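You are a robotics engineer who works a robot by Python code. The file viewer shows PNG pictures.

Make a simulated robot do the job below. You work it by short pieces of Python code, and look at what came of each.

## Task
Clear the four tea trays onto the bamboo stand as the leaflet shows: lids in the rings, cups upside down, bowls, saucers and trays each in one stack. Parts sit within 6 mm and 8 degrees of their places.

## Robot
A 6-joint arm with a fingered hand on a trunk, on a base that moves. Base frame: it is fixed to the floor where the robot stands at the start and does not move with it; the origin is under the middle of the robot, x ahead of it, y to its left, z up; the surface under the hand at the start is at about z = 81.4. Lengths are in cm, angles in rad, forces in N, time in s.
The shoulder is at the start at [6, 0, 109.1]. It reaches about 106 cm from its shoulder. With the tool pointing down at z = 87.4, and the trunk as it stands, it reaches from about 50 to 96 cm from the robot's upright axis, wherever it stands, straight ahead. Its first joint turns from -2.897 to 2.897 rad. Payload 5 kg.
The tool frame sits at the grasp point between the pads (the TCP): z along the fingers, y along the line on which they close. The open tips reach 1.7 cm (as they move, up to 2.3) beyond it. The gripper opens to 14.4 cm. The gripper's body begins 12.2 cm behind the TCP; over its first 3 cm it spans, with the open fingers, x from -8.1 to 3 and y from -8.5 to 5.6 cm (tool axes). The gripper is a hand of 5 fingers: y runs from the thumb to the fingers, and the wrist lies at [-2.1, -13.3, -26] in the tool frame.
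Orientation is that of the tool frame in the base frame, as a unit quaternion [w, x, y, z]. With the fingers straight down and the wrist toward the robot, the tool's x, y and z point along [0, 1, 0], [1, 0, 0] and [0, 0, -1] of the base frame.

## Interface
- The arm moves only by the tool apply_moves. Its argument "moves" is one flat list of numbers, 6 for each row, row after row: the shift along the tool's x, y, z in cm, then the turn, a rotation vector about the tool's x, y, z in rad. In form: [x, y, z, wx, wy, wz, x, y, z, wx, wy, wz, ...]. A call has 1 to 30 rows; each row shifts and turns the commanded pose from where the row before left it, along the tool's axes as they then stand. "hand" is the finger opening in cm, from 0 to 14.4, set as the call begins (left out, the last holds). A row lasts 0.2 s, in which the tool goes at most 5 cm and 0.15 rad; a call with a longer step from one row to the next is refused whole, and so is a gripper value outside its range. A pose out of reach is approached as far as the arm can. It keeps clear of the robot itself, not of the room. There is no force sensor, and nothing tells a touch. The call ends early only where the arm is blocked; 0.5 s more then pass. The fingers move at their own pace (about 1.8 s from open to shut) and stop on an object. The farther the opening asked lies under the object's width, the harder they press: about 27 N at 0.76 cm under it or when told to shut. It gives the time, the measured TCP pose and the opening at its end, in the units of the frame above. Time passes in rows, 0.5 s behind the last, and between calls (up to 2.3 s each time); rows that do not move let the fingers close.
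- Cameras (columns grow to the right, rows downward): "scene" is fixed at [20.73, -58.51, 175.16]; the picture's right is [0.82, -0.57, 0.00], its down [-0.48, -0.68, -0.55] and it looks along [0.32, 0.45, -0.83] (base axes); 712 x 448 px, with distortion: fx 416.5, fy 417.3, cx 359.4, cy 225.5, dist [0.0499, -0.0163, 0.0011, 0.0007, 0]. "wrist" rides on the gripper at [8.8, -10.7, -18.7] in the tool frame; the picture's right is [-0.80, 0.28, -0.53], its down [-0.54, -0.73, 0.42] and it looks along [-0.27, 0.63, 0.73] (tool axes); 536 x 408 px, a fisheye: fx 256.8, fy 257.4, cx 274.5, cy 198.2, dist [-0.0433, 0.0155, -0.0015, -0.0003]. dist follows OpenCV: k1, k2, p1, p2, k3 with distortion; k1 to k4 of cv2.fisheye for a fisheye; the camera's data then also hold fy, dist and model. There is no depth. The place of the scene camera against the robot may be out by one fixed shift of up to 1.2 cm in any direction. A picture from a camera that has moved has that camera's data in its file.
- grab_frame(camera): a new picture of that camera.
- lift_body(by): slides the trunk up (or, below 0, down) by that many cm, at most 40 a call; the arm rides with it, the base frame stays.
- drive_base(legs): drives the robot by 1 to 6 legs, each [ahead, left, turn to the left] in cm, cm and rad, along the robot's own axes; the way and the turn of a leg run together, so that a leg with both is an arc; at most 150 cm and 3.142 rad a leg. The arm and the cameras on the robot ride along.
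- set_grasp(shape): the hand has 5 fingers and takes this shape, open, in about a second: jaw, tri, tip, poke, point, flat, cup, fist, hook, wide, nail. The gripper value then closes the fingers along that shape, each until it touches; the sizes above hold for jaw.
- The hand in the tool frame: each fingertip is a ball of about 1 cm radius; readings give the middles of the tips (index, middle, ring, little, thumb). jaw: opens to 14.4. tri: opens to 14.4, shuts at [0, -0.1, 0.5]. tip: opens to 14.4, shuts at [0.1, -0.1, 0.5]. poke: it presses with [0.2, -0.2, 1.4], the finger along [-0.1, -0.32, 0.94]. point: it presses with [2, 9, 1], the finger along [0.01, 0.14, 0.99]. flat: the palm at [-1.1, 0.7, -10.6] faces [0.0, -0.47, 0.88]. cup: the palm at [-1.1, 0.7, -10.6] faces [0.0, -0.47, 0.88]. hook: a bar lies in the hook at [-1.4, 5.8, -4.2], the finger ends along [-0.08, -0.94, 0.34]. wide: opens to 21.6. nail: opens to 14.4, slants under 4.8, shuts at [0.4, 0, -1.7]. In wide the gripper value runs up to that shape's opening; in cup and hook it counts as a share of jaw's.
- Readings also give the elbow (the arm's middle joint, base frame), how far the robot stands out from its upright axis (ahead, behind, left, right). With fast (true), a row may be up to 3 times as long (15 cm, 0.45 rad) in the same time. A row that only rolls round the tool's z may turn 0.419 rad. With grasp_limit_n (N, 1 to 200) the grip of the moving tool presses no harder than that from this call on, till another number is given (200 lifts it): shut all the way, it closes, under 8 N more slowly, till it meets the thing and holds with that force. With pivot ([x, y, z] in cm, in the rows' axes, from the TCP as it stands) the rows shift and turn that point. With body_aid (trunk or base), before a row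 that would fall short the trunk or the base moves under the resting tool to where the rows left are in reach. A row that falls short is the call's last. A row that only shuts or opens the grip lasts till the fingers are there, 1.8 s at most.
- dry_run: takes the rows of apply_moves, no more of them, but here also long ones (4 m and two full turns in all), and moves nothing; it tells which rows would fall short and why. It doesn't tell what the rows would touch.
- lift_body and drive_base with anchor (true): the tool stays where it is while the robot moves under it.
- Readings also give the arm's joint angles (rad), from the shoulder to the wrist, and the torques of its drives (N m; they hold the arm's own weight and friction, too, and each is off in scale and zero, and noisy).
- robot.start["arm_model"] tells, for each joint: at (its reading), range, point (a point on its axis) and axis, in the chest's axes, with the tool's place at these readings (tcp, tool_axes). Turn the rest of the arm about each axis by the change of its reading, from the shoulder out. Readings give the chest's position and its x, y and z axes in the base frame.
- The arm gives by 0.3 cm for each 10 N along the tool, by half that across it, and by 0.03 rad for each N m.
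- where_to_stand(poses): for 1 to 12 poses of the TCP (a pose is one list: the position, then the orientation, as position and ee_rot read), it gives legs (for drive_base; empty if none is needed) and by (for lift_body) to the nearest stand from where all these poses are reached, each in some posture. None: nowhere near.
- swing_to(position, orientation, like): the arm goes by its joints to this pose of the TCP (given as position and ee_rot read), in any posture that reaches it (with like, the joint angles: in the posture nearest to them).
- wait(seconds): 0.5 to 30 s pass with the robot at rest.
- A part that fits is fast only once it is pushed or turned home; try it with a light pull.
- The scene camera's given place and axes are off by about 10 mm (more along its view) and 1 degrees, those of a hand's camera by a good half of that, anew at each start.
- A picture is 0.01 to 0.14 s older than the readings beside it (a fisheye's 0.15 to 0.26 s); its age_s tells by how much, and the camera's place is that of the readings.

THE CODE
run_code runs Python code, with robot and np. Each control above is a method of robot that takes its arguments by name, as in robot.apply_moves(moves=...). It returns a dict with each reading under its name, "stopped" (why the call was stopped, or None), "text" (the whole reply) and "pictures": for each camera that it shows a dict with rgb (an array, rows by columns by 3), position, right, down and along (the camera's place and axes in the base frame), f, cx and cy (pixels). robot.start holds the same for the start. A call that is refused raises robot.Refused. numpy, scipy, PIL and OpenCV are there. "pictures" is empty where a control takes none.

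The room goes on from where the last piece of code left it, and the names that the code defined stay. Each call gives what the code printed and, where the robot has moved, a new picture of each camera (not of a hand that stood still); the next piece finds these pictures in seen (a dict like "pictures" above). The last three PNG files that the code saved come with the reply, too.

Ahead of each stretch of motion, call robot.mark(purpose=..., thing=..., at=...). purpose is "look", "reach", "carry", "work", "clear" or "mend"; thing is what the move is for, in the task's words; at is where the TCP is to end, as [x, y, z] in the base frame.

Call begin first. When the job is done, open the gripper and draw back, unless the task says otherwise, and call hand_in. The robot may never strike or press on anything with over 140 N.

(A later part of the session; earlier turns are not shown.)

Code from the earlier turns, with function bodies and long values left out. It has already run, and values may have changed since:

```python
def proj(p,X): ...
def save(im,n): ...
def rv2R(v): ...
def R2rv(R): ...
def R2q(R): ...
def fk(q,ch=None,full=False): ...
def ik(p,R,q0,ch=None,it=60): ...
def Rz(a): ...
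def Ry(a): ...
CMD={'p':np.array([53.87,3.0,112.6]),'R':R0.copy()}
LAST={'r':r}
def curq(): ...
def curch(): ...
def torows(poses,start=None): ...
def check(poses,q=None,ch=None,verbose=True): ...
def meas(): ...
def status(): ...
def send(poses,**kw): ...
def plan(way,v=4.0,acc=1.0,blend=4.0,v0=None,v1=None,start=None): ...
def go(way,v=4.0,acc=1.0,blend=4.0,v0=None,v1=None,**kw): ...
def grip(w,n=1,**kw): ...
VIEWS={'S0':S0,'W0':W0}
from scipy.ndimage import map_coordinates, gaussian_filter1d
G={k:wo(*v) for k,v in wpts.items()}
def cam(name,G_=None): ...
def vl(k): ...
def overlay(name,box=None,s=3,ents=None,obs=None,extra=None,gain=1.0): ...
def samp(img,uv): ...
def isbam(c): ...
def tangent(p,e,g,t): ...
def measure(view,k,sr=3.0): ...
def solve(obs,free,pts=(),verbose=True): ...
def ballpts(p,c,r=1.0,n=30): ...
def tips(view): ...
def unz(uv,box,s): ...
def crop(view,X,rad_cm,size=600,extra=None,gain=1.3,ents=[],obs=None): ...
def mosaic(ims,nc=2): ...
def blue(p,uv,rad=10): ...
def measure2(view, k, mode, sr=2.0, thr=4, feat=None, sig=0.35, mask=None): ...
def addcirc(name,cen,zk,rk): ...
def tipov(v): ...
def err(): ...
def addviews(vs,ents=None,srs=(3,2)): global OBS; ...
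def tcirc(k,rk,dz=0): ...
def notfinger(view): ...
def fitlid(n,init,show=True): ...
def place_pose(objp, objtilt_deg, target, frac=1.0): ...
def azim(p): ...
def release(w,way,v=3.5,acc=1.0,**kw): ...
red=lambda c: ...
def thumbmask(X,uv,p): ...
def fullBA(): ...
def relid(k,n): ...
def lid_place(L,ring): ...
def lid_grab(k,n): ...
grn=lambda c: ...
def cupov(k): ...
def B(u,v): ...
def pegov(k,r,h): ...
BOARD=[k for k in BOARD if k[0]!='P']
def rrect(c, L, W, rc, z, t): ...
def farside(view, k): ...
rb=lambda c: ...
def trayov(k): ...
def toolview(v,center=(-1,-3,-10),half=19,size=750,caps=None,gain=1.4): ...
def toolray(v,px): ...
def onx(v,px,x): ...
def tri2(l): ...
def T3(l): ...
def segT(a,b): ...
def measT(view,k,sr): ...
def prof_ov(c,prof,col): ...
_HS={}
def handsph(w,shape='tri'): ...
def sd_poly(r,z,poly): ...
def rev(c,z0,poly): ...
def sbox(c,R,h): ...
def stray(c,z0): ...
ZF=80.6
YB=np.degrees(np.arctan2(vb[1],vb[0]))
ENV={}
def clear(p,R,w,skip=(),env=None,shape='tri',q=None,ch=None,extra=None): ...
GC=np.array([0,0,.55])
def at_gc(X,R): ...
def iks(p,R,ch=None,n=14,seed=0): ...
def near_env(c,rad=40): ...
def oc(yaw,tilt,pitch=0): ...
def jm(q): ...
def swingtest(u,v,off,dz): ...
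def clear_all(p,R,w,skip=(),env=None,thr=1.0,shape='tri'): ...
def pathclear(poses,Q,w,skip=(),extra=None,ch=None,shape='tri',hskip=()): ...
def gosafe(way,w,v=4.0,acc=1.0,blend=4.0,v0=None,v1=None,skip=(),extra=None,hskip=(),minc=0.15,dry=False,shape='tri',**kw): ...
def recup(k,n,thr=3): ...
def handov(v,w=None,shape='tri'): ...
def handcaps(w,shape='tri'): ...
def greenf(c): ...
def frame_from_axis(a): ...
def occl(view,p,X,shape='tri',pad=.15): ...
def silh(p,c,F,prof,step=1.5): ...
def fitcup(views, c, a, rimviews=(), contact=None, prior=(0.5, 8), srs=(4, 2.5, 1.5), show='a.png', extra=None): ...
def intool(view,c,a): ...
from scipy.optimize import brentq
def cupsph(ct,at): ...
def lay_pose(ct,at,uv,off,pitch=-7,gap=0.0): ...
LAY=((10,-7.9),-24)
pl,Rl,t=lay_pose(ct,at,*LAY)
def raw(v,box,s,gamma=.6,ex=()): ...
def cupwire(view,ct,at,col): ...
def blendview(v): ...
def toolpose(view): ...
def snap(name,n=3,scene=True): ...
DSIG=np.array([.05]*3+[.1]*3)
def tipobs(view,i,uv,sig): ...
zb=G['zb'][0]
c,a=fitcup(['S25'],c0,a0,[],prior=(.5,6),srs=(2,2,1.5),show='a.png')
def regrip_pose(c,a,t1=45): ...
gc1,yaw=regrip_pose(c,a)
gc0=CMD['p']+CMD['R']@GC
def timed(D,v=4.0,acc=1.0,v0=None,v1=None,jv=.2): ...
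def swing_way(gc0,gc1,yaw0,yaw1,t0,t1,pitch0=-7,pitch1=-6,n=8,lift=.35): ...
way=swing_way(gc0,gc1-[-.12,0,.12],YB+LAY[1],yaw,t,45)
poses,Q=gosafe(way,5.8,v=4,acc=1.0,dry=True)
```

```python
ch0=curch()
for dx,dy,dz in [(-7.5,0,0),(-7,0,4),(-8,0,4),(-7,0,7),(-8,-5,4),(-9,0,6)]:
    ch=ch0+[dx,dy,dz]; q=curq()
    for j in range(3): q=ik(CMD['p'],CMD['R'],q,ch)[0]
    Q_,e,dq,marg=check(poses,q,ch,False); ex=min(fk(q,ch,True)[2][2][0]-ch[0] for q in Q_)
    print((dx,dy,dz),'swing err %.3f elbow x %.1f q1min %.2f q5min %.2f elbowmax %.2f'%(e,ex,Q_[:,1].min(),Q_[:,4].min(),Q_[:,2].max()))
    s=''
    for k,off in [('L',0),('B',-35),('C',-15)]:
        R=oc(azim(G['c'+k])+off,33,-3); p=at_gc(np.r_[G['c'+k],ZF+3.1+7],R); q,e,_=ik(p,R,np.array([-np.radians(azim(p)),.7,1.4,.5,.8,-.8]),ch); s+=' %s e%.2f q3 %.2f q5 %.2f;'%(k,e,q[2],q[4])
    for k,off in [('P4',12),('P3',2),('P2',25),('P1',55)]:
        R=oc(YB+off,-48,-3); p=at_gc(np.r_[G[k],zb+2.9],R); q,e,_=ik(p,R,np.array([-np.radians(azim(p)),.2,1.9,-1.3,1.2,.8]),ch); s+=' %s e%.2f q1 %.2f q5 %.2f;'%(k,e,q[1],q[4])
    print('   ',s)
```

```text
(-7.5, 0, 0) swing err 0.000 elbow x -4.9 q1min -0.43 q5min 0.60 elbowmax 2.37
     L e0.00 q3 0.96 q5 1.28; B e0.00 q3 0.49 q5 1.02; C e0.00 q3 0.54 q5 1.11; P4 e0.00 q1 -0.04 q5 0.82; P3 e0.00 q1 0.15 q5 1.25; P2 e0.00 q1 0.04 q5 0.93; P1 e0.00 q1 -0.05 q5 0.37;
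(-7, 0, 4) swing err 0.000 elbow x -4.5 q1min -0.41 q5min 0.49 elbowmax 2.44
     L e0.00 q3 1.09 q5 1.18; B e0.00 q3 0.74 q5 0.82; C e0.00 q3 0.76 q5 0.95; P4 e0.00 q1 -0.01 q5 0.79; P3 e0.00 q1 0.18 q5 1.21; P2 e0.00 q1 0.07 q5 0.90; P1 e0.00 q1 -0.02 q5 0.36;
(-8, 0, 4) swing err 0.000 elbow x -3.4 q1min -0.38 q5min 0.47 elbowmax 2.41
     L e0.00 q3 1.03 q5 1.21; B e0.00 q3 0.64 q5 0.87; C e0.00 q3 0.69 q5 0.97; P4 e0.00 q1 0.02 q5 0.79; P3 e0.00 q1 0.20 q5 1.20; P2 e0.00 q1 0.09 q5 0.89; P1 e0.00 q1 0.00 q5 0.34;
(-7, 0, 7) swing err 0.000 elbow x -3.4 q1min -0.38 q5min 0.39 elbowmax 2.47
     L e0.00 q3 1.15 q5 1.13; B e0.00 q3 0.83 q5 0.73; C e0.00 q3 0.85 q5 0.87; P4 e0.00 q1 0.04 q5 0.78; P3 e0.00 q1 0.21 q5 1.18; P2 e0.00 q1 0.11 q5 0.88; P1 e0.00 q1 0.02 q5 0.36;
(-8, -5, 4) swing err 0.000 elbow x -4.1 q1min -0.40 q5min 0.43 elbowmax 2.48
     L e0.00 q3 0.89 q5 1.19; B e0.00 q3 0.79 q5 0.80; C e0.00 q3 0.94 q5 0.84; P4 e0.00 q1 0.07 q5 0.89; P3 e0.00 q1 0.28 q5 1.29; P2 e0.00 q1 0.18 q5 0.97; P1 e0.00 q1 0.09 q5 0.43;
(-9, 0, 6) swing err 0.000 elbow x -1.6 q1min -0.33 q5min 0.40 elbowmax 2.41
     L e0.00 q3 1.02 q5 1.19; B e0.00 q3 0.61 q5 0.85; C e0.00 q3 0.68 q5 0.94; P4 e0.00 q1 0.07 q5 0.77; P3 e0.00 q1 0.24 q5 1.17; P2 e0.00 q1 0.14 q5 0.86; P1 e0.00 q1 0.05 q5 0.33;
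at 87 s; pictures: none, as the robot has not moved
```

```python
r=robot.drive_base(legs=[[-8,0,0]],anchor=True); LAST['r']=r; print(r['text']); status()
snap('26',3)
save(mosaic([crop(v,c+a*2.25,8,600,tipov(v),gain=1.4,ents=['RB','T3','T4']) for v in ['S25','S26','W25','W26']]),'a.png')
```

```text
time: 89.6
position: [46.27, -0.36, 83.71]
ee_rot: [0.318, 0.726, 0.51, -0.334]
opening: 5.75
shape: tri
fingertips: [[1.31, 3.74, 0.55], [-1.21, 3.92, 0.63], [-3.53, -1.03, -7.79], [-5.18, -1.22, -8.8], [0.0, -3.98, 0.32]]
joint angles: [-0.531, 0.108, 0.0, 1.983, -1.717, 1.677, 0.489]
joint torques: [0.67, -15.56, -0.93, -9.98, -2.42, -0.12, 0.26]
elbow: [4.96, 3.93, 115.83]
trunk travel left (down, up): [-22.1, 36.9]
robot x, y, heading: [-7.53, -0.24, 0.001]
stands out: [63.4, 31.9, 31.9, 31.9]
chest position: [-7.87, 0.07, 81.15]
chest axes: [[1.0, 0.0, -0.0008], [0.0, 1.0, -0.0008], [0.0008, 0.0008, 1.0]]
t 89.6 pos [46.27 -0.36 83.71] err [0.03 0.15 0.05] roterr deg [-0.1   0.08 -0.02] open 5.75 stopped None ch [-7.87, 0.07, 81.15]
  tips [[1.31, 3.74, 0.55], [-1.21, 3.92, 0.63], [-3.53, -1.03, -7.79], [-5.18, -1.22, -8.8], [0.0, -3.98, 0.32]] q [-0.531, 0.108, 0.0, 1.983, -1.717, 1.677, 0.489] tau [0.67, -15.56, -0.93, -9.98, -2.42, -0.12, 0.26]
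at 90 s; pictures: scene, wrist, a.png
```

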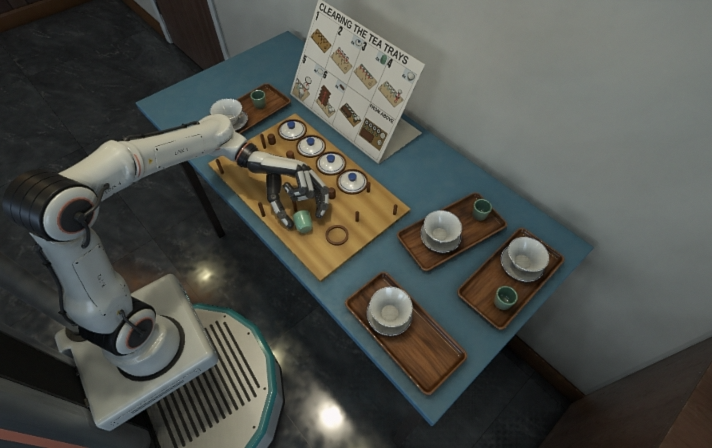

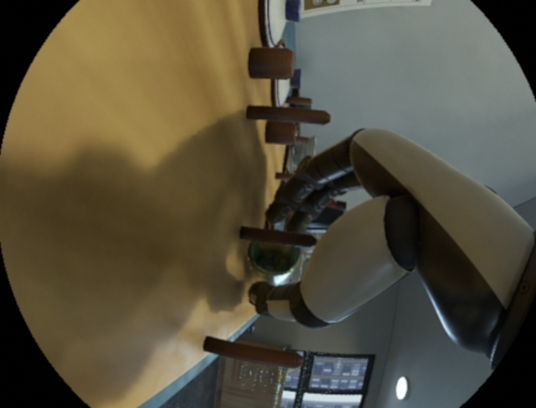

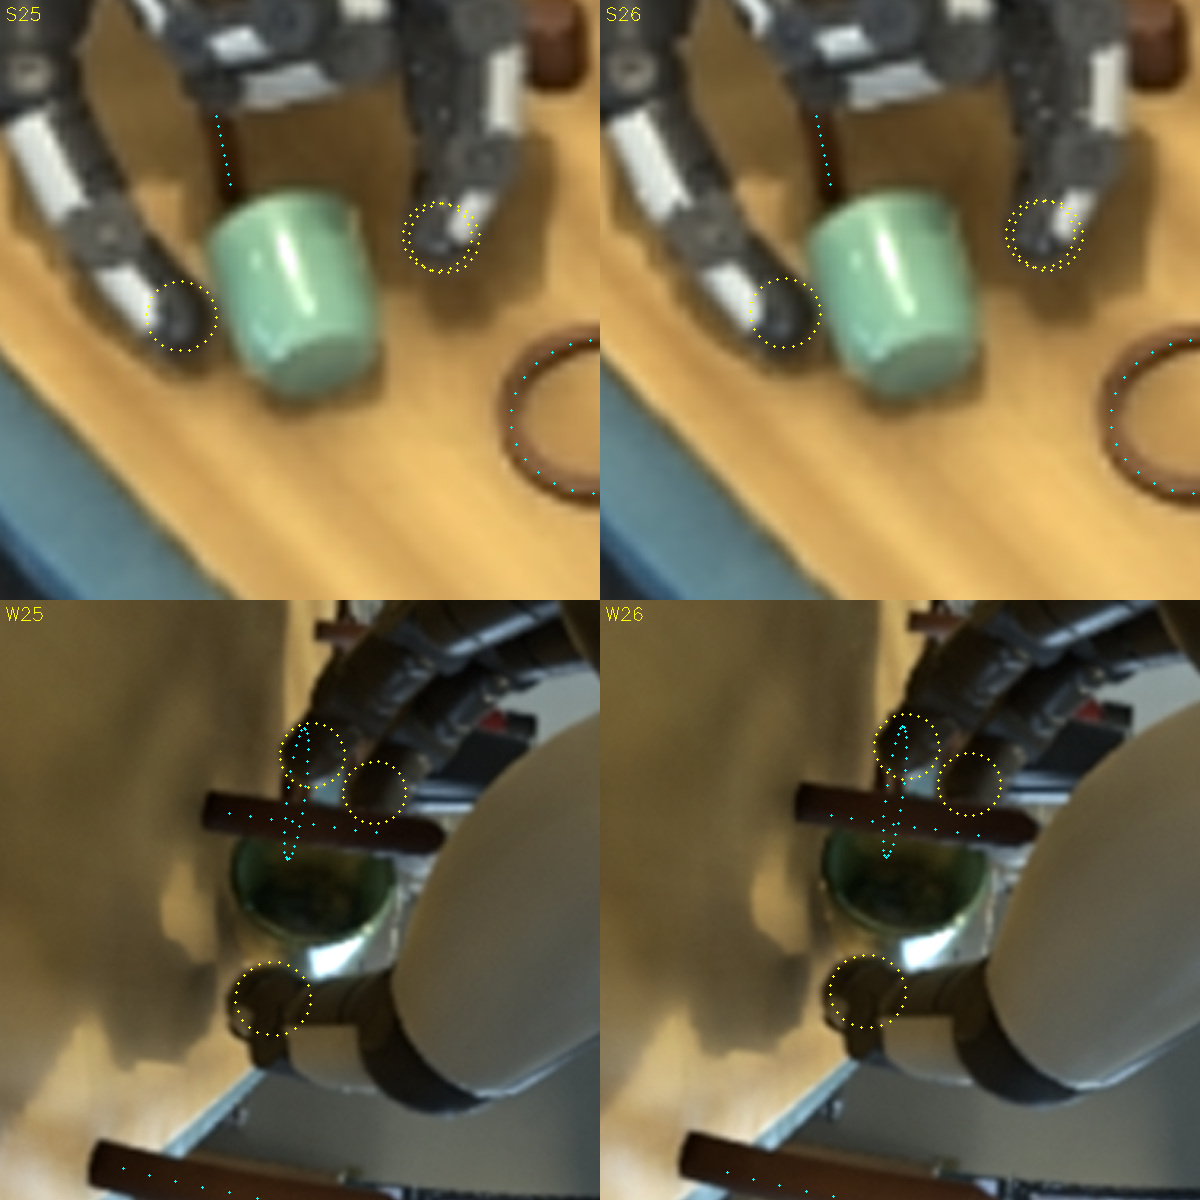

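```python
def dryok(poses):
    ps=poses if len(poses)<=30 else [poses[i] for i in np.unique(np.linspace(0,len(poses)-1,30).round().astype(int))]
    tx=robot.dry_run(moves=[float(x) for x in torows(ps).ravel()])['text']; ok='fall short:' not in tx
    if not ok: print(tx)
    return ok
def gosafe(way,w,v=4.0,acc=1.0,blend=4.0,v0=None,v1=None,skip=(),extra=None,hskip=(),minc=0.15,dry=False,shape='tri',pre=0,**kw):
    poses=[(CMD['p'].copy(),CMD['R'].copy())]*pre+plan(way,v,acc,blend,v0,v1)
    Q,e,dq,marg=check(poses)
    c=pathclear(poses,Q,w,skip,extra,shape=shape,hskip=hskip); ok=dryok(poses)
    if dry: return poses,Q
    assert e<0.01 and dq.max()<0.35 and c[0]>minc and ok,'bad path'
    return send(poses,**kw)
gc0=CMD['p']+CMD['R']@GC
way=swing_way(gc0,gc1-[0,0,.05],YB+LAY[1],yaw,t,45)
gosafe(way,5.8,v=4,acc=1.0,minc=.1)
snap('27',3)
addviews(['W27'],[k for k in BOARD if k[0]!='R' or k=='RB'])
c,a=fitcup(['W27','S27'],c,a,[],prior=(.4,5),show='a.png')
print(intool('W27',c,a), tips('W27')[:,2]-zb)
save(crop('S27',meas()[0]+[0,-8,4],20,1000,handov('S27')),'b.png')
```

```text
rows 20 err 0.000 min|q5| 0.60 dq [0.09 0.08 0.03 0.2  0.14 0.2 ] margin [2.29 1.05 0.2  1.15 1.19 1.85] qend [ 0.57 -0.27  2.36  1.04  1.   -1.16]
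clear [0.19, 0.34, 0.53, 0.64, 0.74, 0.74, 0.73, 0.74, 0.75, 0.76, 0.78, 0.8, 0.82, 0.83, 0.8, 0.73, 0.65, 0.58, 0.53, 0.49] (0.19, 'lying', 'thumb')
t 94.5 pos [44.84 -2.12 83.88] err [-0.09  0.18  0.08] roterr deg [ 0.    0.28 -0.05] open 5.78 stopped None ch [-7.95, -0.01, 81.12]
  tips [[1.29, 3.87, 0.58], [-1.21, 3.92, 0.63], [-3.53, -1.03, -7.79], [-5.18, -1.22, -8.8], [0.0, -3.98, 0.32]] q [0.567, -0.271, 0.0, 2.36, 1.031, 0.997, -1.145] tau [0.88, -8.62, -0.57, -12.03, 2.02, 1.54, -0.16]
W27 60 rms 0.22; 
W27 [ 0.02  0.    0.05 -0.06  0.15 -0.05]
cup base [44.72 -3.54 83.26] axis [0.26 0.96 0.11] dx [ 0.01 -0.15  0.17  1.42  3.3 ] sd [0.06 0.04 0.07 1.13 1.45] n [('W27', 89), ('S27', 55)]
(array([-1.34,  0.16, -0.53]), array([ 0.78, -0.01,  0.62])) [3.27 1.49 5.32 4.86 1.77]
at 95 s; pictures: scene, wrist, a.png, b.png
```

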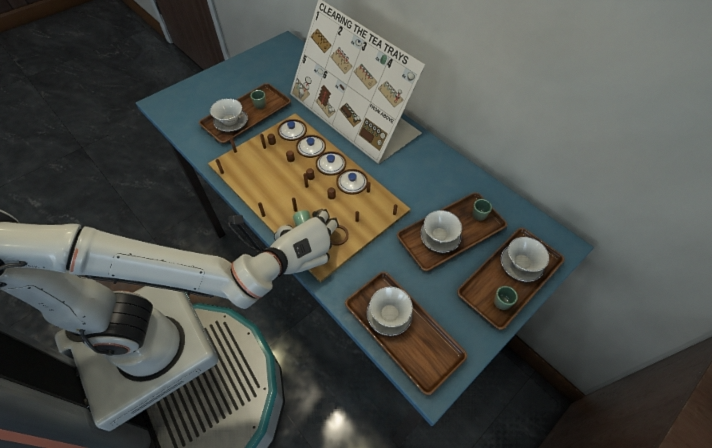

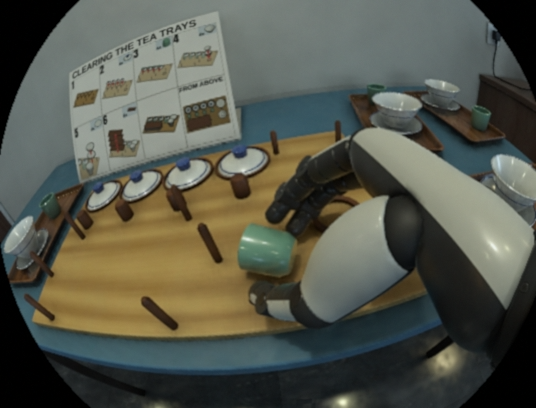

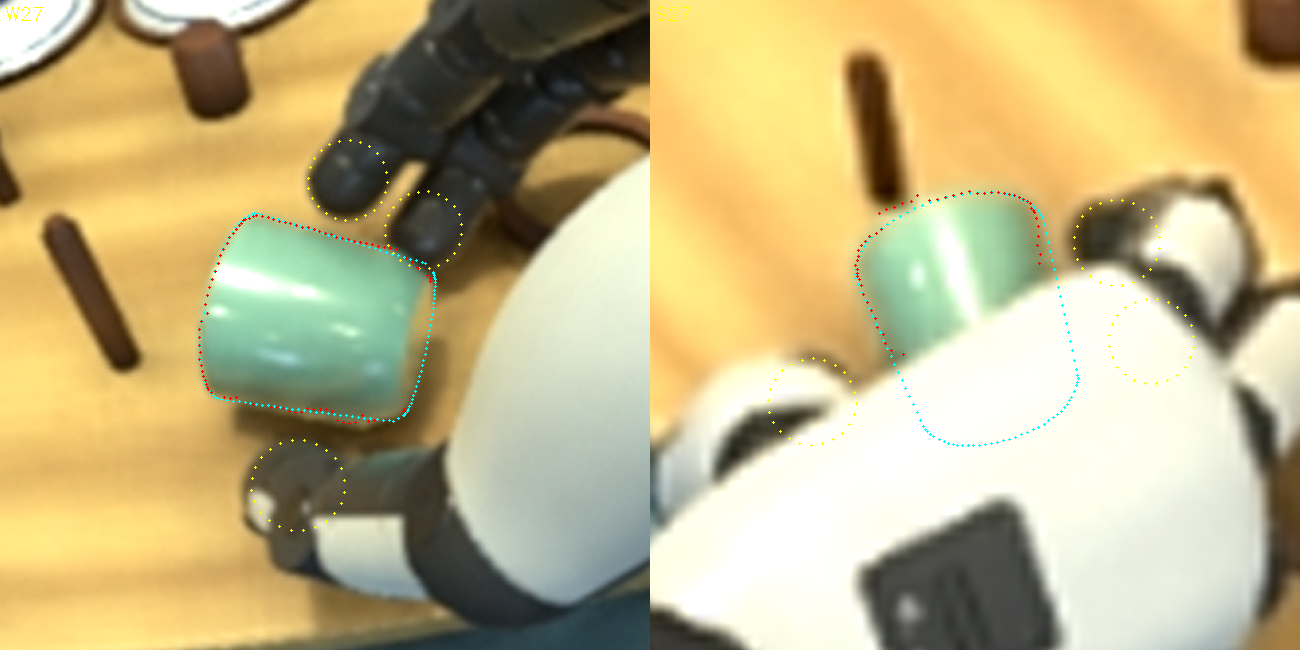

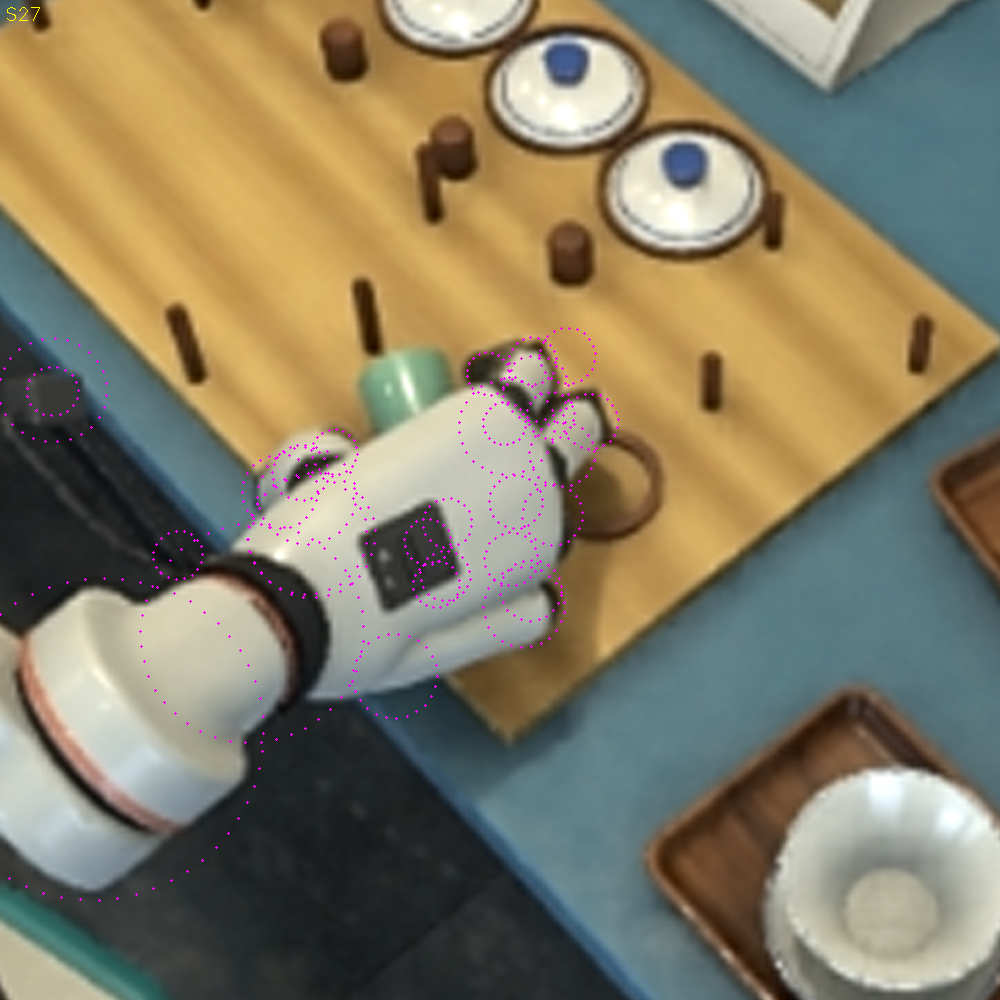

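```python
grip(0.0,1,grasp_limit_n=9)
snap('28',3)
G['dW28']=G['dW27'].copy()
c,a=fitcup(['W28','S28'],c,a,[],prior=(.4,5),contact=tips('W28')[[0,1,4]],show='a.png')
ct,at=intool('W28',c,a); print(ct,at)
_old2=handcaps
def handcaps(w,shape='tri'):
    C=[]
    for n,a,ra,b,rb_ in _old2(w,shape):
        a=a.copy();b=b.copy()
        if n in('index','middle'):
            for c in (a,b): c[1]-=np.interp(-c[2],[-.6,.7,4.4,9.5],[0,.15,.8,.5] if n=='index' else [0,.1,.4,.2])
        C.append((n,a,ra,b,rb_))
    return C
_HS.clear()
def peg_pose(ct,at,xy,off,z,pitch=0):
    # tool pose with the cup's axis straight down and its rim's middle at xy,z
    t=brentq(lambda t:((oc(0,t)@at)[1]),-85,-10); R=oc(YB+off,t)
    d=R@at; R=rv2R(np.cross(d,[0,0,-1]))@R; R=Rz(YB+off)@Ry(-pitch*-1)@Rz(-YB-off)@R
    return np.r_[xy,z]-R@(ct+at*4.5),R,t
del ENV['lying']
for off in (8,12,16,20):
    p,R,t=peg_pose(ct,at,G['P4'],off,zb); print(off,t,p,clear_all(p,R,3.5,thr=1.6),clear_all(p,R,5.2,thr=1.6))
```

```text
t 96.4 pos [44.84 -2.12 83.88] err [-0.09  0.18  0.08] roterr deg [-0.03  0.07  0.04] open 3.48 stopped None ch [-7.95, -0.01, 81.12]
  tips [[1.33, 2.61, 0.63], [-1.37, 2.53, 0.56], [-3.55, -0.94, -8.55], [-5.13, -1.05, -9.51], [0.0, -2.96, 0.43]] q [0.567, -0.271, 0.0, 2.36, 1.033, 0.995, -1.143] tau [1.24, -8.83, -0.13, -11.02, 1.94, 1.59, -0.28]
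cup base [44.51 -3.53 83.31] axis [0.2  0.97 0.1 ] dx [-0.32  0.04  0.04  2.97 -0.34] sd [0.05 0.03 0.06 0.99 1.31] n [('W28', 68), ('S28', 46)]
[-1.33 -0.03 -0.61] [ 0.78 -0.06  0.62]
8 -51.48608941992037 [56.7  3.4 84.5] [(0.6, 'lid4', 'index'), (0.61, 'P4', 'thumb'), (0.87, 'board', 'index')] [(0.29, 'lid4', 'index'), (0.93, 'board', 'index'), (1.45, 'P4', 'thumb')]
12 -51.48608941992037 [56.68  3.4  84.5 ] [(0.6, 'P4', 'thumb'), (0.72, 'lid4', 'index'), (0.87, 'board', 'index')] [(0.38, 'lid4', 'index'), (0.93, 'board', 'index'), (1.44, 'T3', 'thumb'), (1.45, 'P4', 'thumb')]
16 -51.48608941992037 [56.65  3.4  84.5 ] [(0.6, 'P4', 'thumb'), (0.84, 'lid4', 'index'), (0.87, 'board', 'index'), (1.29, 'T3', 'thumb')] [(0.49, 'lid4', 'index'), (0.93, 'board', 'index'), (1.01, 'T3', 'thumb'), (1.45, 'P4', 'thumb')]
20 -51.48608941992037 [56.62  3.4  84.5 ] [(0.6, 'P4', 'thumb'), (0.87, 'board', 'index'), (0.88, 'T3', 'thumb'), (0.96, 'lid4', 'index')] [(0.61, 'T3', 'thumb'), (0.61, 'lid4', 'index'), (0.93, 'board', 'index'), (1.45, 'P4', 'thumb')]
at 96 s; pictures: scene, wrist, a.png
```

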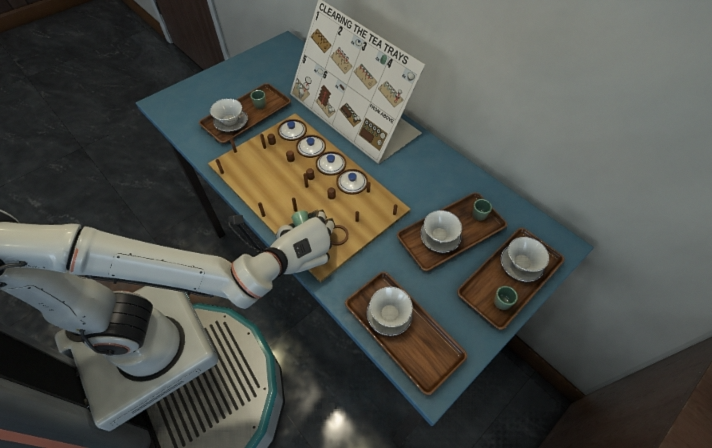

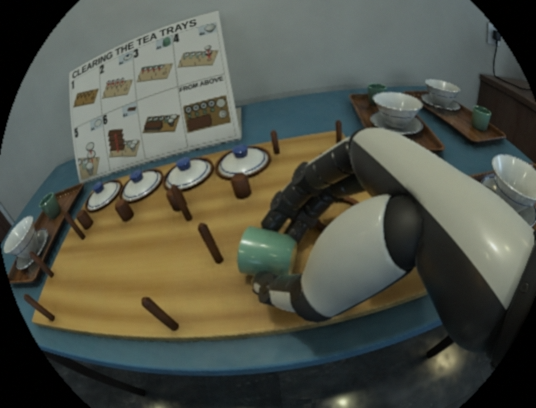

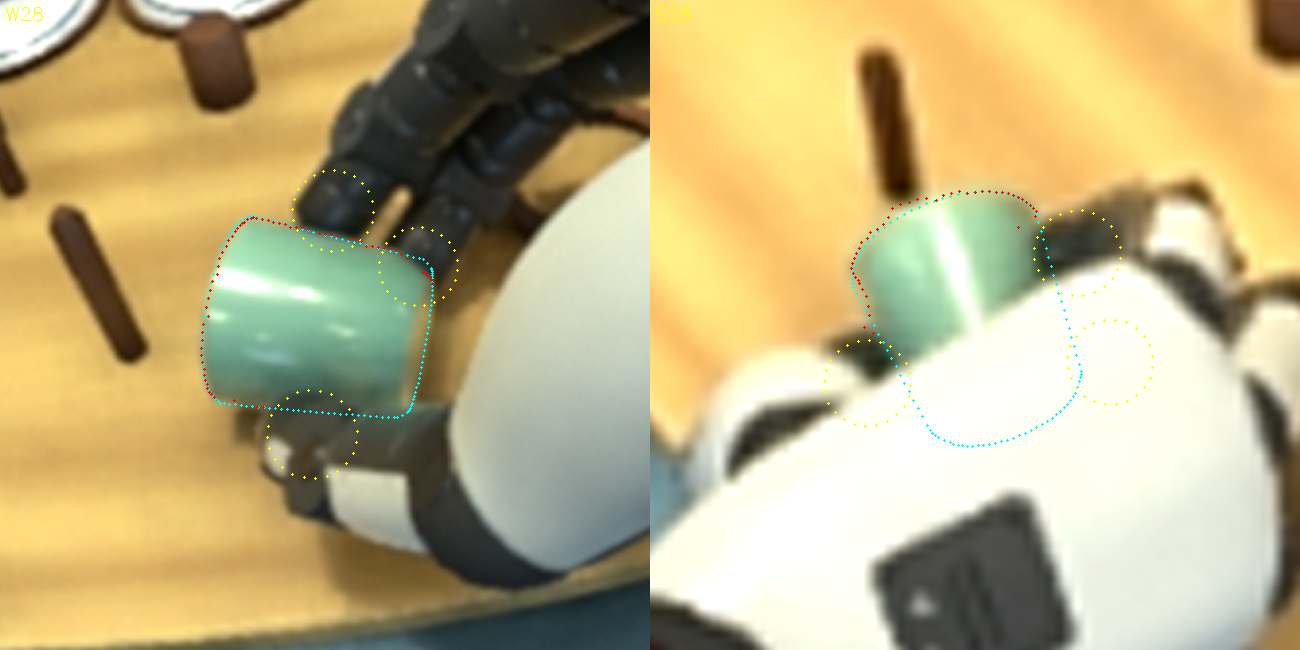

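```python
pp,Rp,t=peg_pose(ct,at,G['P4'],17,zb,-2)
robot.mark(purpose='carry',thing='cup',at=pp.tolist())
way=[(CMD['p']+[0,0,6],None,3),((51,0,91.5),oc(5,-5,-3),8),(pp+[0,0,7],Rp,3),(pp+[0,0,3.5],Rp)]
gosafe(way,3.5,v=4,acc=.8,extra=cupsph(ct,at))
snap('29',5)
pm,Rm=toolpose('W29')
c,a=fitcup(['W29','S29'],pm+Rm@ct,Rm@at,[],prior=(.3,6),contact=tips('W29')[[0,1,4]],show='a.png',extra=pegov('P4',1.1,2.8))
print(intool('W29',c,a),'rim',c+a*4.5,'peg',G['P4'])
save(crop('S29',meas()[0]+[0,8,2],20,1000,handov('S29')),'b.png')
```

```text
rows 20 err 0.000 min|q5| 0.75 dq [0.08 0.03 0.07 0.19 0.05 0.1 ] margin [2.3  1.14 0.21 1.33 1.83 1.86] qend [-0.37 -0.1   2.07 -1.54  0.75  0.41]
clear [1.02, 2.46, 4.7, 5.31, 4.95, 4.68, 4.54, 4.52, 4.63, 4.79, 5.0, 5.26, 5.45, 5.37, 5.29, 5.27, 5.32, 4.07, 2.77, 2.22] (1.02, 'board', 'middle')
held  [0.66, 2.1, 3.09, 3.06, 2.93, 2.94, 2.93, 3.08, 3.32, 3.57, 3.93, 4.25, 3.95, 3.77, 3.78, 3.96, 4.17, 2.93, 1.72, 1.33] (0.66, 'board')
t 101.5 pos [56.44  3.32 88.24] err [-0.11 -0.03  0.24] roterr deg [0.15 0.32 0.14] open 3.29 stopped None ch [-7.93, 0.03, 81.12]
  tips [[1.25, 2.6, 0.59], [-1.27, 2.47, 0.6], [-3.5, -0.72, -9.18], [-5.2, -0.78, -9.96], [0.0, -2.96, 0.43]] q [-0.368, -0.11, 0.0, 2.073, -1.522, 0.742, 0.391] tau [1.19, -13.68, -0.99, -12.16, -1.46, -0.71, 0.11]
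cup base [56.39  2.81 89.57] axis [ 0.04  0.03 -1.  ] dx [-0.02 -0.08 -0.02 -1.03  0.89] sd [0.03 0.03 0.02 0.74 0.8 ] n [('W29', 81), ('S29', 80)]
(array([-1.36, -0.14, -0.55]), array([ 0.79, -0.04,  0.62])) rim [56.59  2.96 85.08] peg [56.67  3.03]
at 102 s; pictures: scene, wrist, a.png, b.png
```

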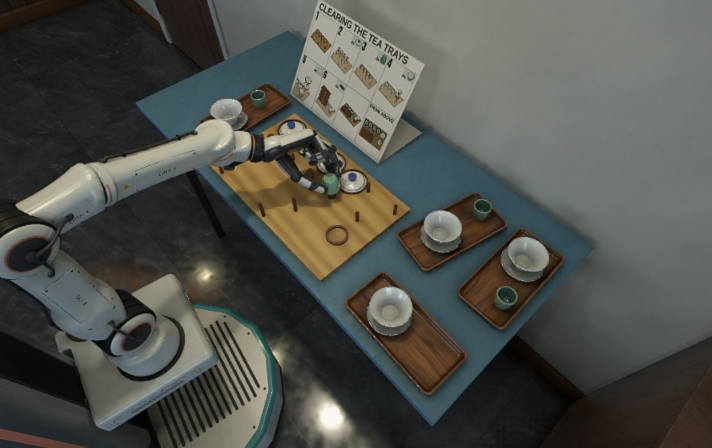

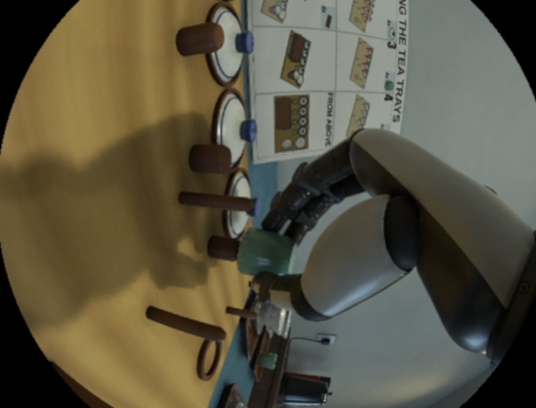

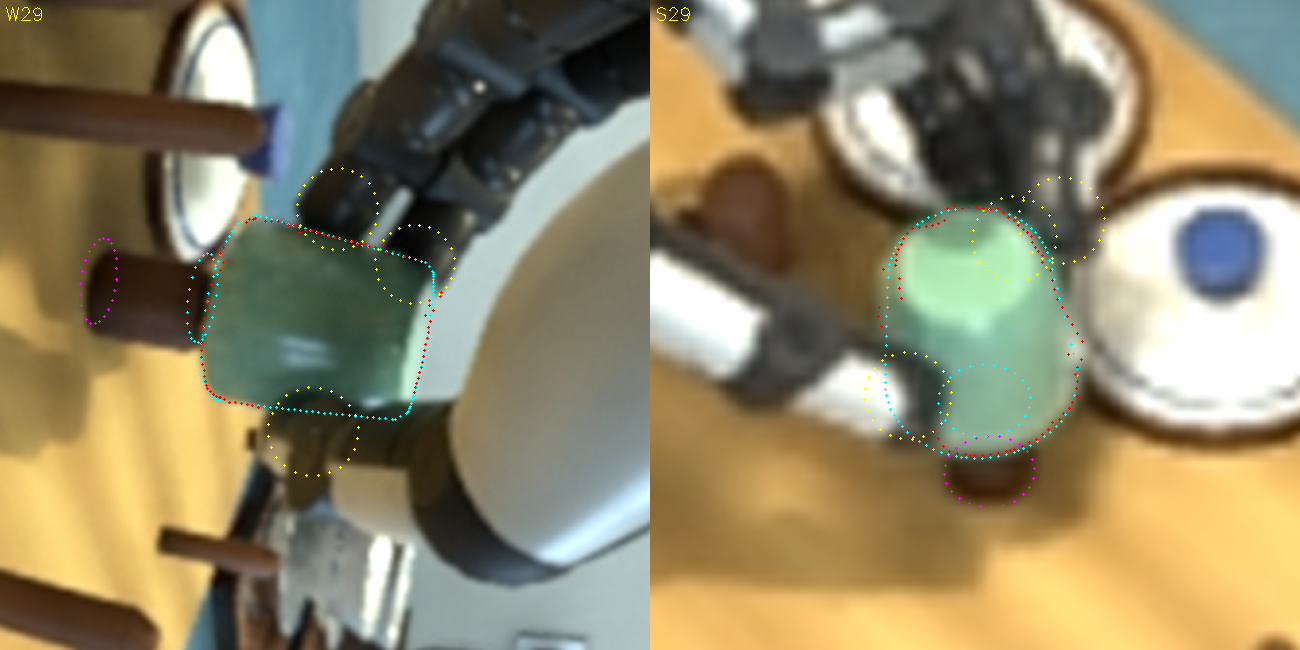

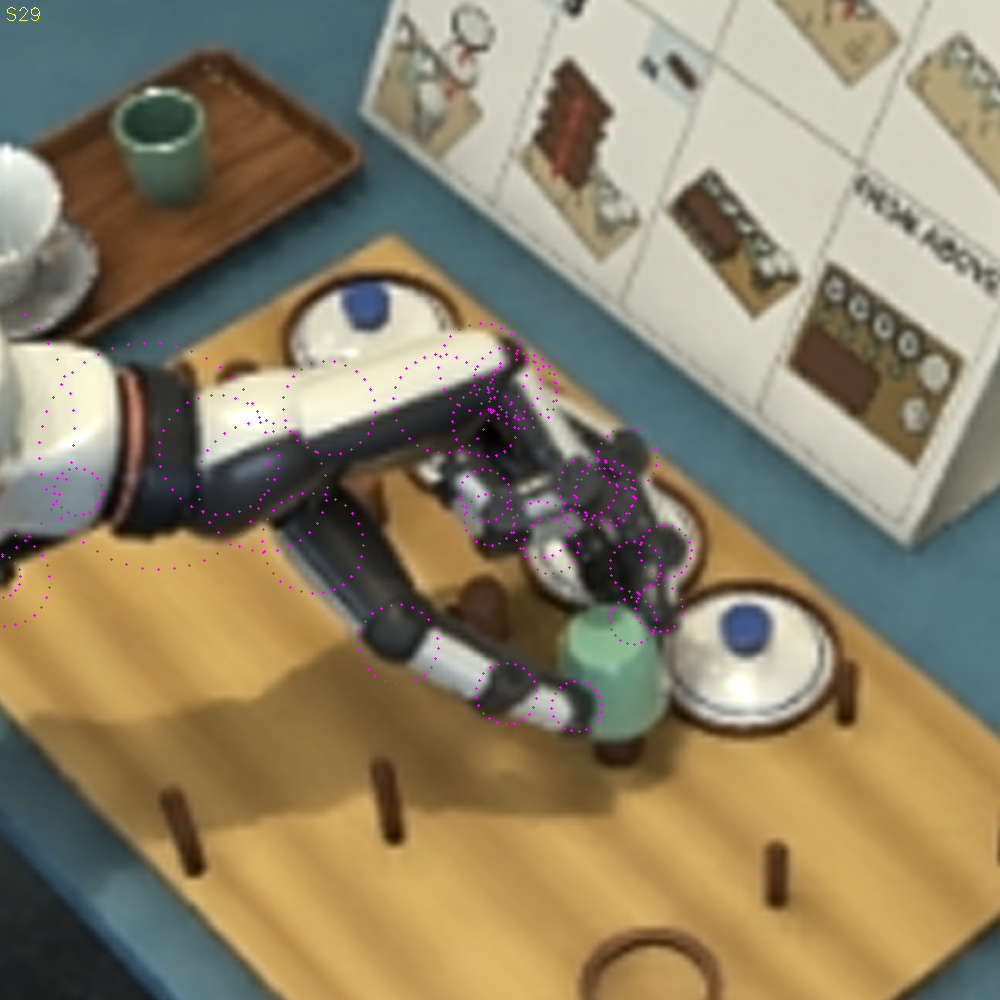

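```python
G['zr']=np.array([82.2]); LV={1:['W7','W10','W11','W14','S20'],2:['W11','W14','W15','W18','W19','S20'],3:['W15','W18','W19','S20'],4:['W19','S20']}
def visible(view):
    def m(X,uv,p): return not occl(view,p,X[None],pad=.4)[0]
    return m
for i in LV: G['L%d'%i]=G['R%d'%i].copy(); addcirc('L%d'%i,'L%d'%i,'zr','rl')
for sr in (3,1.5):
    RLOB=[o for i in LV for v in LV[i] for o in [measure2(v,'L%d'%i,'dark',sr if v[0]=='W' else 1.2,4,feat=red,mask=visible(v),sig=.35 if v[0]=='W' else .6)] if o]
    SD=solve(RLOB,['L1','L2','L3','L4','zr'])
print('lid offsets',[(G['L%d'%i]-G['R%d'%i]).round(2) for i in LV],G['zr'])
def measpeg(view,k,r,hs,sr):
    # both silhouette edges of a vertical peg against whatever is lighter
    p=cam(view); T=[];U=[];N=[]; e=dict(fn=vl(k)); X,uv,nr=tangent(p,e,G,np.array(hs)); H,W=p['f32'].shape[:2]
    oc_=occl(view,p,X,pad=r+.4)
    for i in range(len(X)):
        if oc_[i] or not(12<uv[i,0]<W-12 and 12<uv[i,1]<H-12) or np.hypot(uv[i,0]-p['cx'],uv[i,1]-p['cy'])>255: continue
        d=X[i]-p['position']; w=np.cross(d,[0,0,1.]); w/=np.linalg.norm(w); ed=(proj(p,[X[i]+w*r,X[i]-w*r])-uv[i])@nr[i]; ed.sort(); offs=[]
        for e0,sg in zip(ed,(-1,1)):
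            s=e0+np.arange(-sr-4,sr+4.01,.25); c=samp(p['f32'],uv[i]+s[:,None]*nr[i]); g=sg*gaussian_filter1d(c[:,1],3,order=1)*4; m=np.abs(s-e0)<=sr; j=np.where(m)[0][np.argmax(g[m])]
            co=c[np.clip(j+sg*11,0,len(s)-1)]; ci=c[np.clip(j-sg*7,0,len(s)-1)]
            if abs(s[j]-e0)>sr-.3 or g[j]<3 or not isbam(co*1.25) or ci[1]>.72*co[1]: break
            offs.append(s[j]-e0)
        if len(offs)==2 and abs(offs[0]-offs[1])<2.5: T.append(hs[i]);U.append(uv[i]+np.mean(offs)*nr[i]);N.append(nr[i])
    if T: return dict(view=view,ent=k,t=np.array(T),uv=np.array(U),n=np.array(N),sig=.4)
DLOOSE=np.array([.12]*3+[.15]*3)
def fixview(v,pegs=(1,2,3,4),more=(),srs=(4,2)):
    global DSIG
    keep=DSIG; DSIG=DLOOSE
    for sr in srs:
        ob=[measpeg(v,'T%d'%i,.42,np.linspace(.6,4.6,9),sr) for i in range(1,7)]+[measpeg(v,'S%d'%i,.42,np.linspace(.6,3,6),sr) for i in range(1,4)]+[measpeg(v,'P%d'%i,1.08,np.linspace(.5,2.3,6),sr) for i in pegs]
        ob+=[measure(v,k,sr) for k in ['RB','C1C2','C2C3','C3C4','C4C1']]
        for i in range(1,5):
            d=cam(v)['position']-np.r_[G['L%d'%i],82.2]
            if d[2]/np.linalg.norm(d)>.5: ob.append(measure2(v,'L%d'%i,'dark',min(sr,2.5),4,feat=red,mask=visible(v)))
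        ob=[o for o in ob if o]+list(more)
        SD=solve(ob,['d'+v],verbose=sr==srs[-1])
    DSIG=keep; pb=VIEWS[v]['tool'][0]
    print(v,G['d'+v],'tool shift',toolpose(v)[0]-pb,[o['ent'] for o in ob]); return ob
ob=fixview('W29')
pm,Rm=toolpose('W29')
c,a=fitcup(['W29','S29'],pm+Rm@ct,Rm@at,[],prior=(.3,6),contact=tips('W29')[[0,1,4]],show='a.png',extra=pegov('P4',1.1,2.8))
print(intool('W29',c,a),'rim',c+a*4.5,'peg',G['P4'])
save(overlay('W29',(120,0,330,400),3,ents=['T2','T3','RB','P2','P3','P4','S3'],obs=ob,gain=1.5),'b.png')
```

```text
S20 146 rms 0.80; W10 41 rms 0.16; W11 80 rms 0.31; W14 96 rms 0.27; W15 85 rms 0.68; W18 96 rms 0.19; W19 127 rms 0.27; W7 43 rms 1.64; 
S20 105 rms 0.58; W10 48 rms 0.16; W11 86 rms 0.30; W14 96 rms 0.24; W15 85 rms 0.13; W18 96 rms 0.16; W19 133 rms 0.28; W7 38 rms 0.22; 
lid offsets [array([-0.02, -0.02]), array([ 0.04, -0.11]), array([ 0.04, -0.03]), array([ 0.06, -0.15])] [82.]
W29 56 rms 0.19; 
W29 [-0.17 -0.2   0.03  0.11  0.18  0.01] tool shift [ 0.11  0.21 -0.13] ['T2', 'T3', 'S3', 'P2', 'P3', 'P4', 'RB', 'C1C2', 'C2C3']
cup base [56.52  2.95 89.42] axis [ 0.06  0.04 -1.  ] dx [ 0.02 -0.14 -0.03 -1.52  1.34] sd [0.03 0.03 0.02 0.78 0.85] n [('W29', 83), ('S29', 80)]
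(array([-1.4 , -0.15, -0.48]), array([ 0.79, -0.03,  0.61])) rim [56.77  3.13 84.93] peg [56.67  3.03]
at 102 s; pictures: a.png, b.png
```

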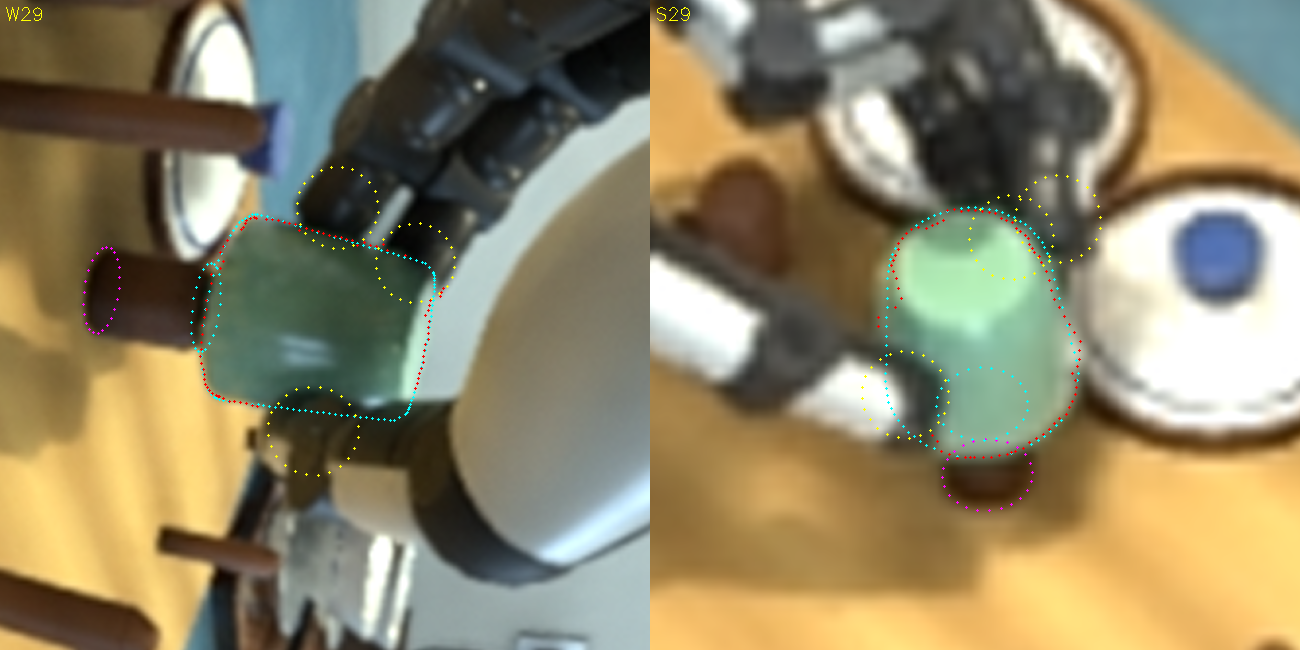

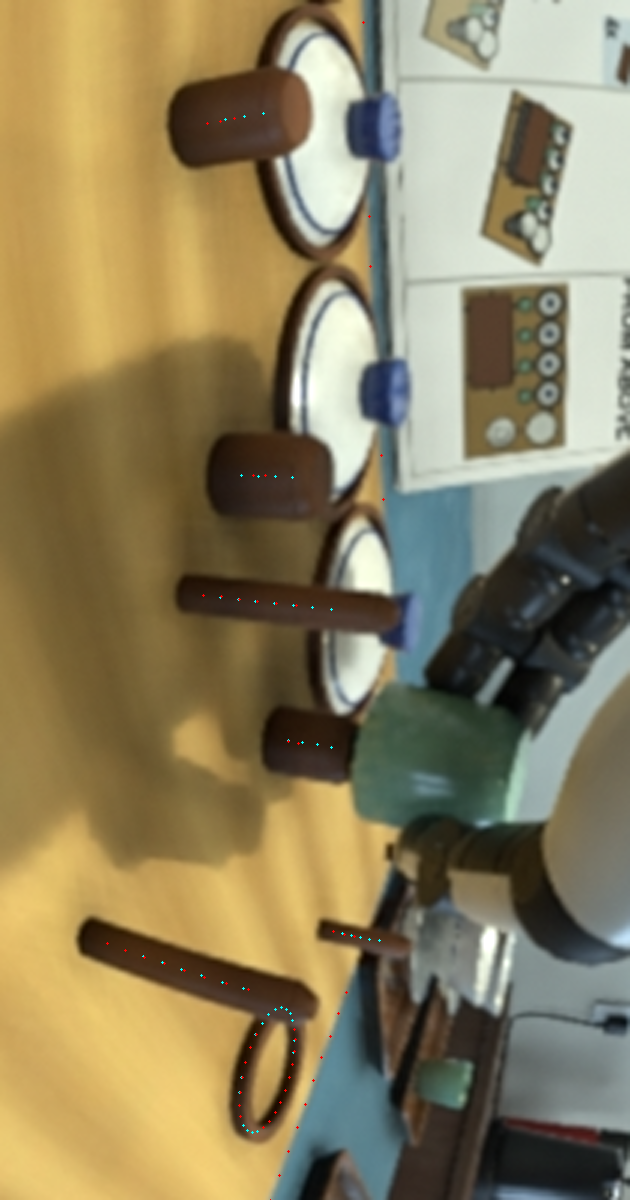

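```python
def cup_down(view,c,a,xy,frac=.4,push=.08):
    rim=c+a*4.5; pm,Rm=toolpose(view); dR=rv2R(np.cross(a,[0,0,-1])*frac); a2=dR@a
    tgt=np.r_[xy,zb+2.3*np.hypot(a2[0],a2[1])-push]
    p=tgt+dR@(pm-rim); print('clear at end',clear_all(p,dR@Rm,3.4,thr=1.0),clear_all(p,dR@Rm,5.0,thr=1.0))
    return p-(pm-CMD['p']),dR@CMD['R']
p1,R1=cup_down('W29',c,a,G['P4'])
go([(np.r_[p1[:2],CMD['p'][2]-1.0],R1),(p1,R1)],v=1.3,acc=.4,blend=.5)
snap('30',4); fixview('W30',pegs=(2,3))
pm,Rm=toolpose('W30'); ct,at=intool('W29',c,a)
c,a=fitcup(['W30','S30'],pm+Rm@ct,Rm@at,[],prior=(.3,6),contact=tips('W30')[[0,1,4]],show='a.png',extra=pegov('P4',1.1,2.8))
print(intool('W30',c,a),'rim',c+a*4.5,'peg',G['P4'])
```

```text
clear at end [(0.61, 'P4', 'thumb'), (0.93, 'board', 'index')] [(0.68, 'lid4', 'index'), (0.85, 'T3', 'thumb'), (0.99, 'board', 'index')]
rows 6 err 0.000 min|q5| 0.74 dq [0.   0.01 0.01 0.03 0.01 0.04] margin [2.49 1.36 0.46 1.25 2.11 2.5 ] qend [-0.37 -0.06  2.11 -1.61  0.74  0.5 ]
t 103.2 pos [56.46  3.38 84.68] err [-0.05  0.07  0.19] roterr deg [0.08 0.27 0.06] open 3.4 stopped None ch [-7.92, 0.04, 81.12]
  tips [[1.25, 2.6, 0.59], [-1.21, 2.34, 0.48], [-3.56, -0.63, -9.32], [-5.2, -0.78, -9.96], [0.08, -3.04, 0.4]] q [-0.37, -0.068, 0.0, 2.112, -1.6, 0.735, 0.487] tau [1.63, -14.6, -0.99, -12.2, -1.43, -0.26, 0.05]
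W30 23 rms 0.14; 
W30 [ 0.   -0.03  0.02  0.1   0.02  0.04] tool shift [ 0.06  0.05 -0.01] ['T2', 'T3', 'S3', 'P2', 'P3', 'RB', 'C2C3']
cup base [56.37  2.86 86.01] axis [ 0.08  0.03 -1.  ] dx [-0.04 -0.01 -0.   -2.94  0.31] sd [0.03 0.03 0.02 0.82 0.94] n [('W30', 65), ('S30', 78)]
(array([-1.38, -0.3 , -0.51]), array([0.78, 0.02, 0.63])) rim [56.75  2.99 81.53] peg [56.67  3.03]
at 103 s; pictures: scene, wrist, a.png
```

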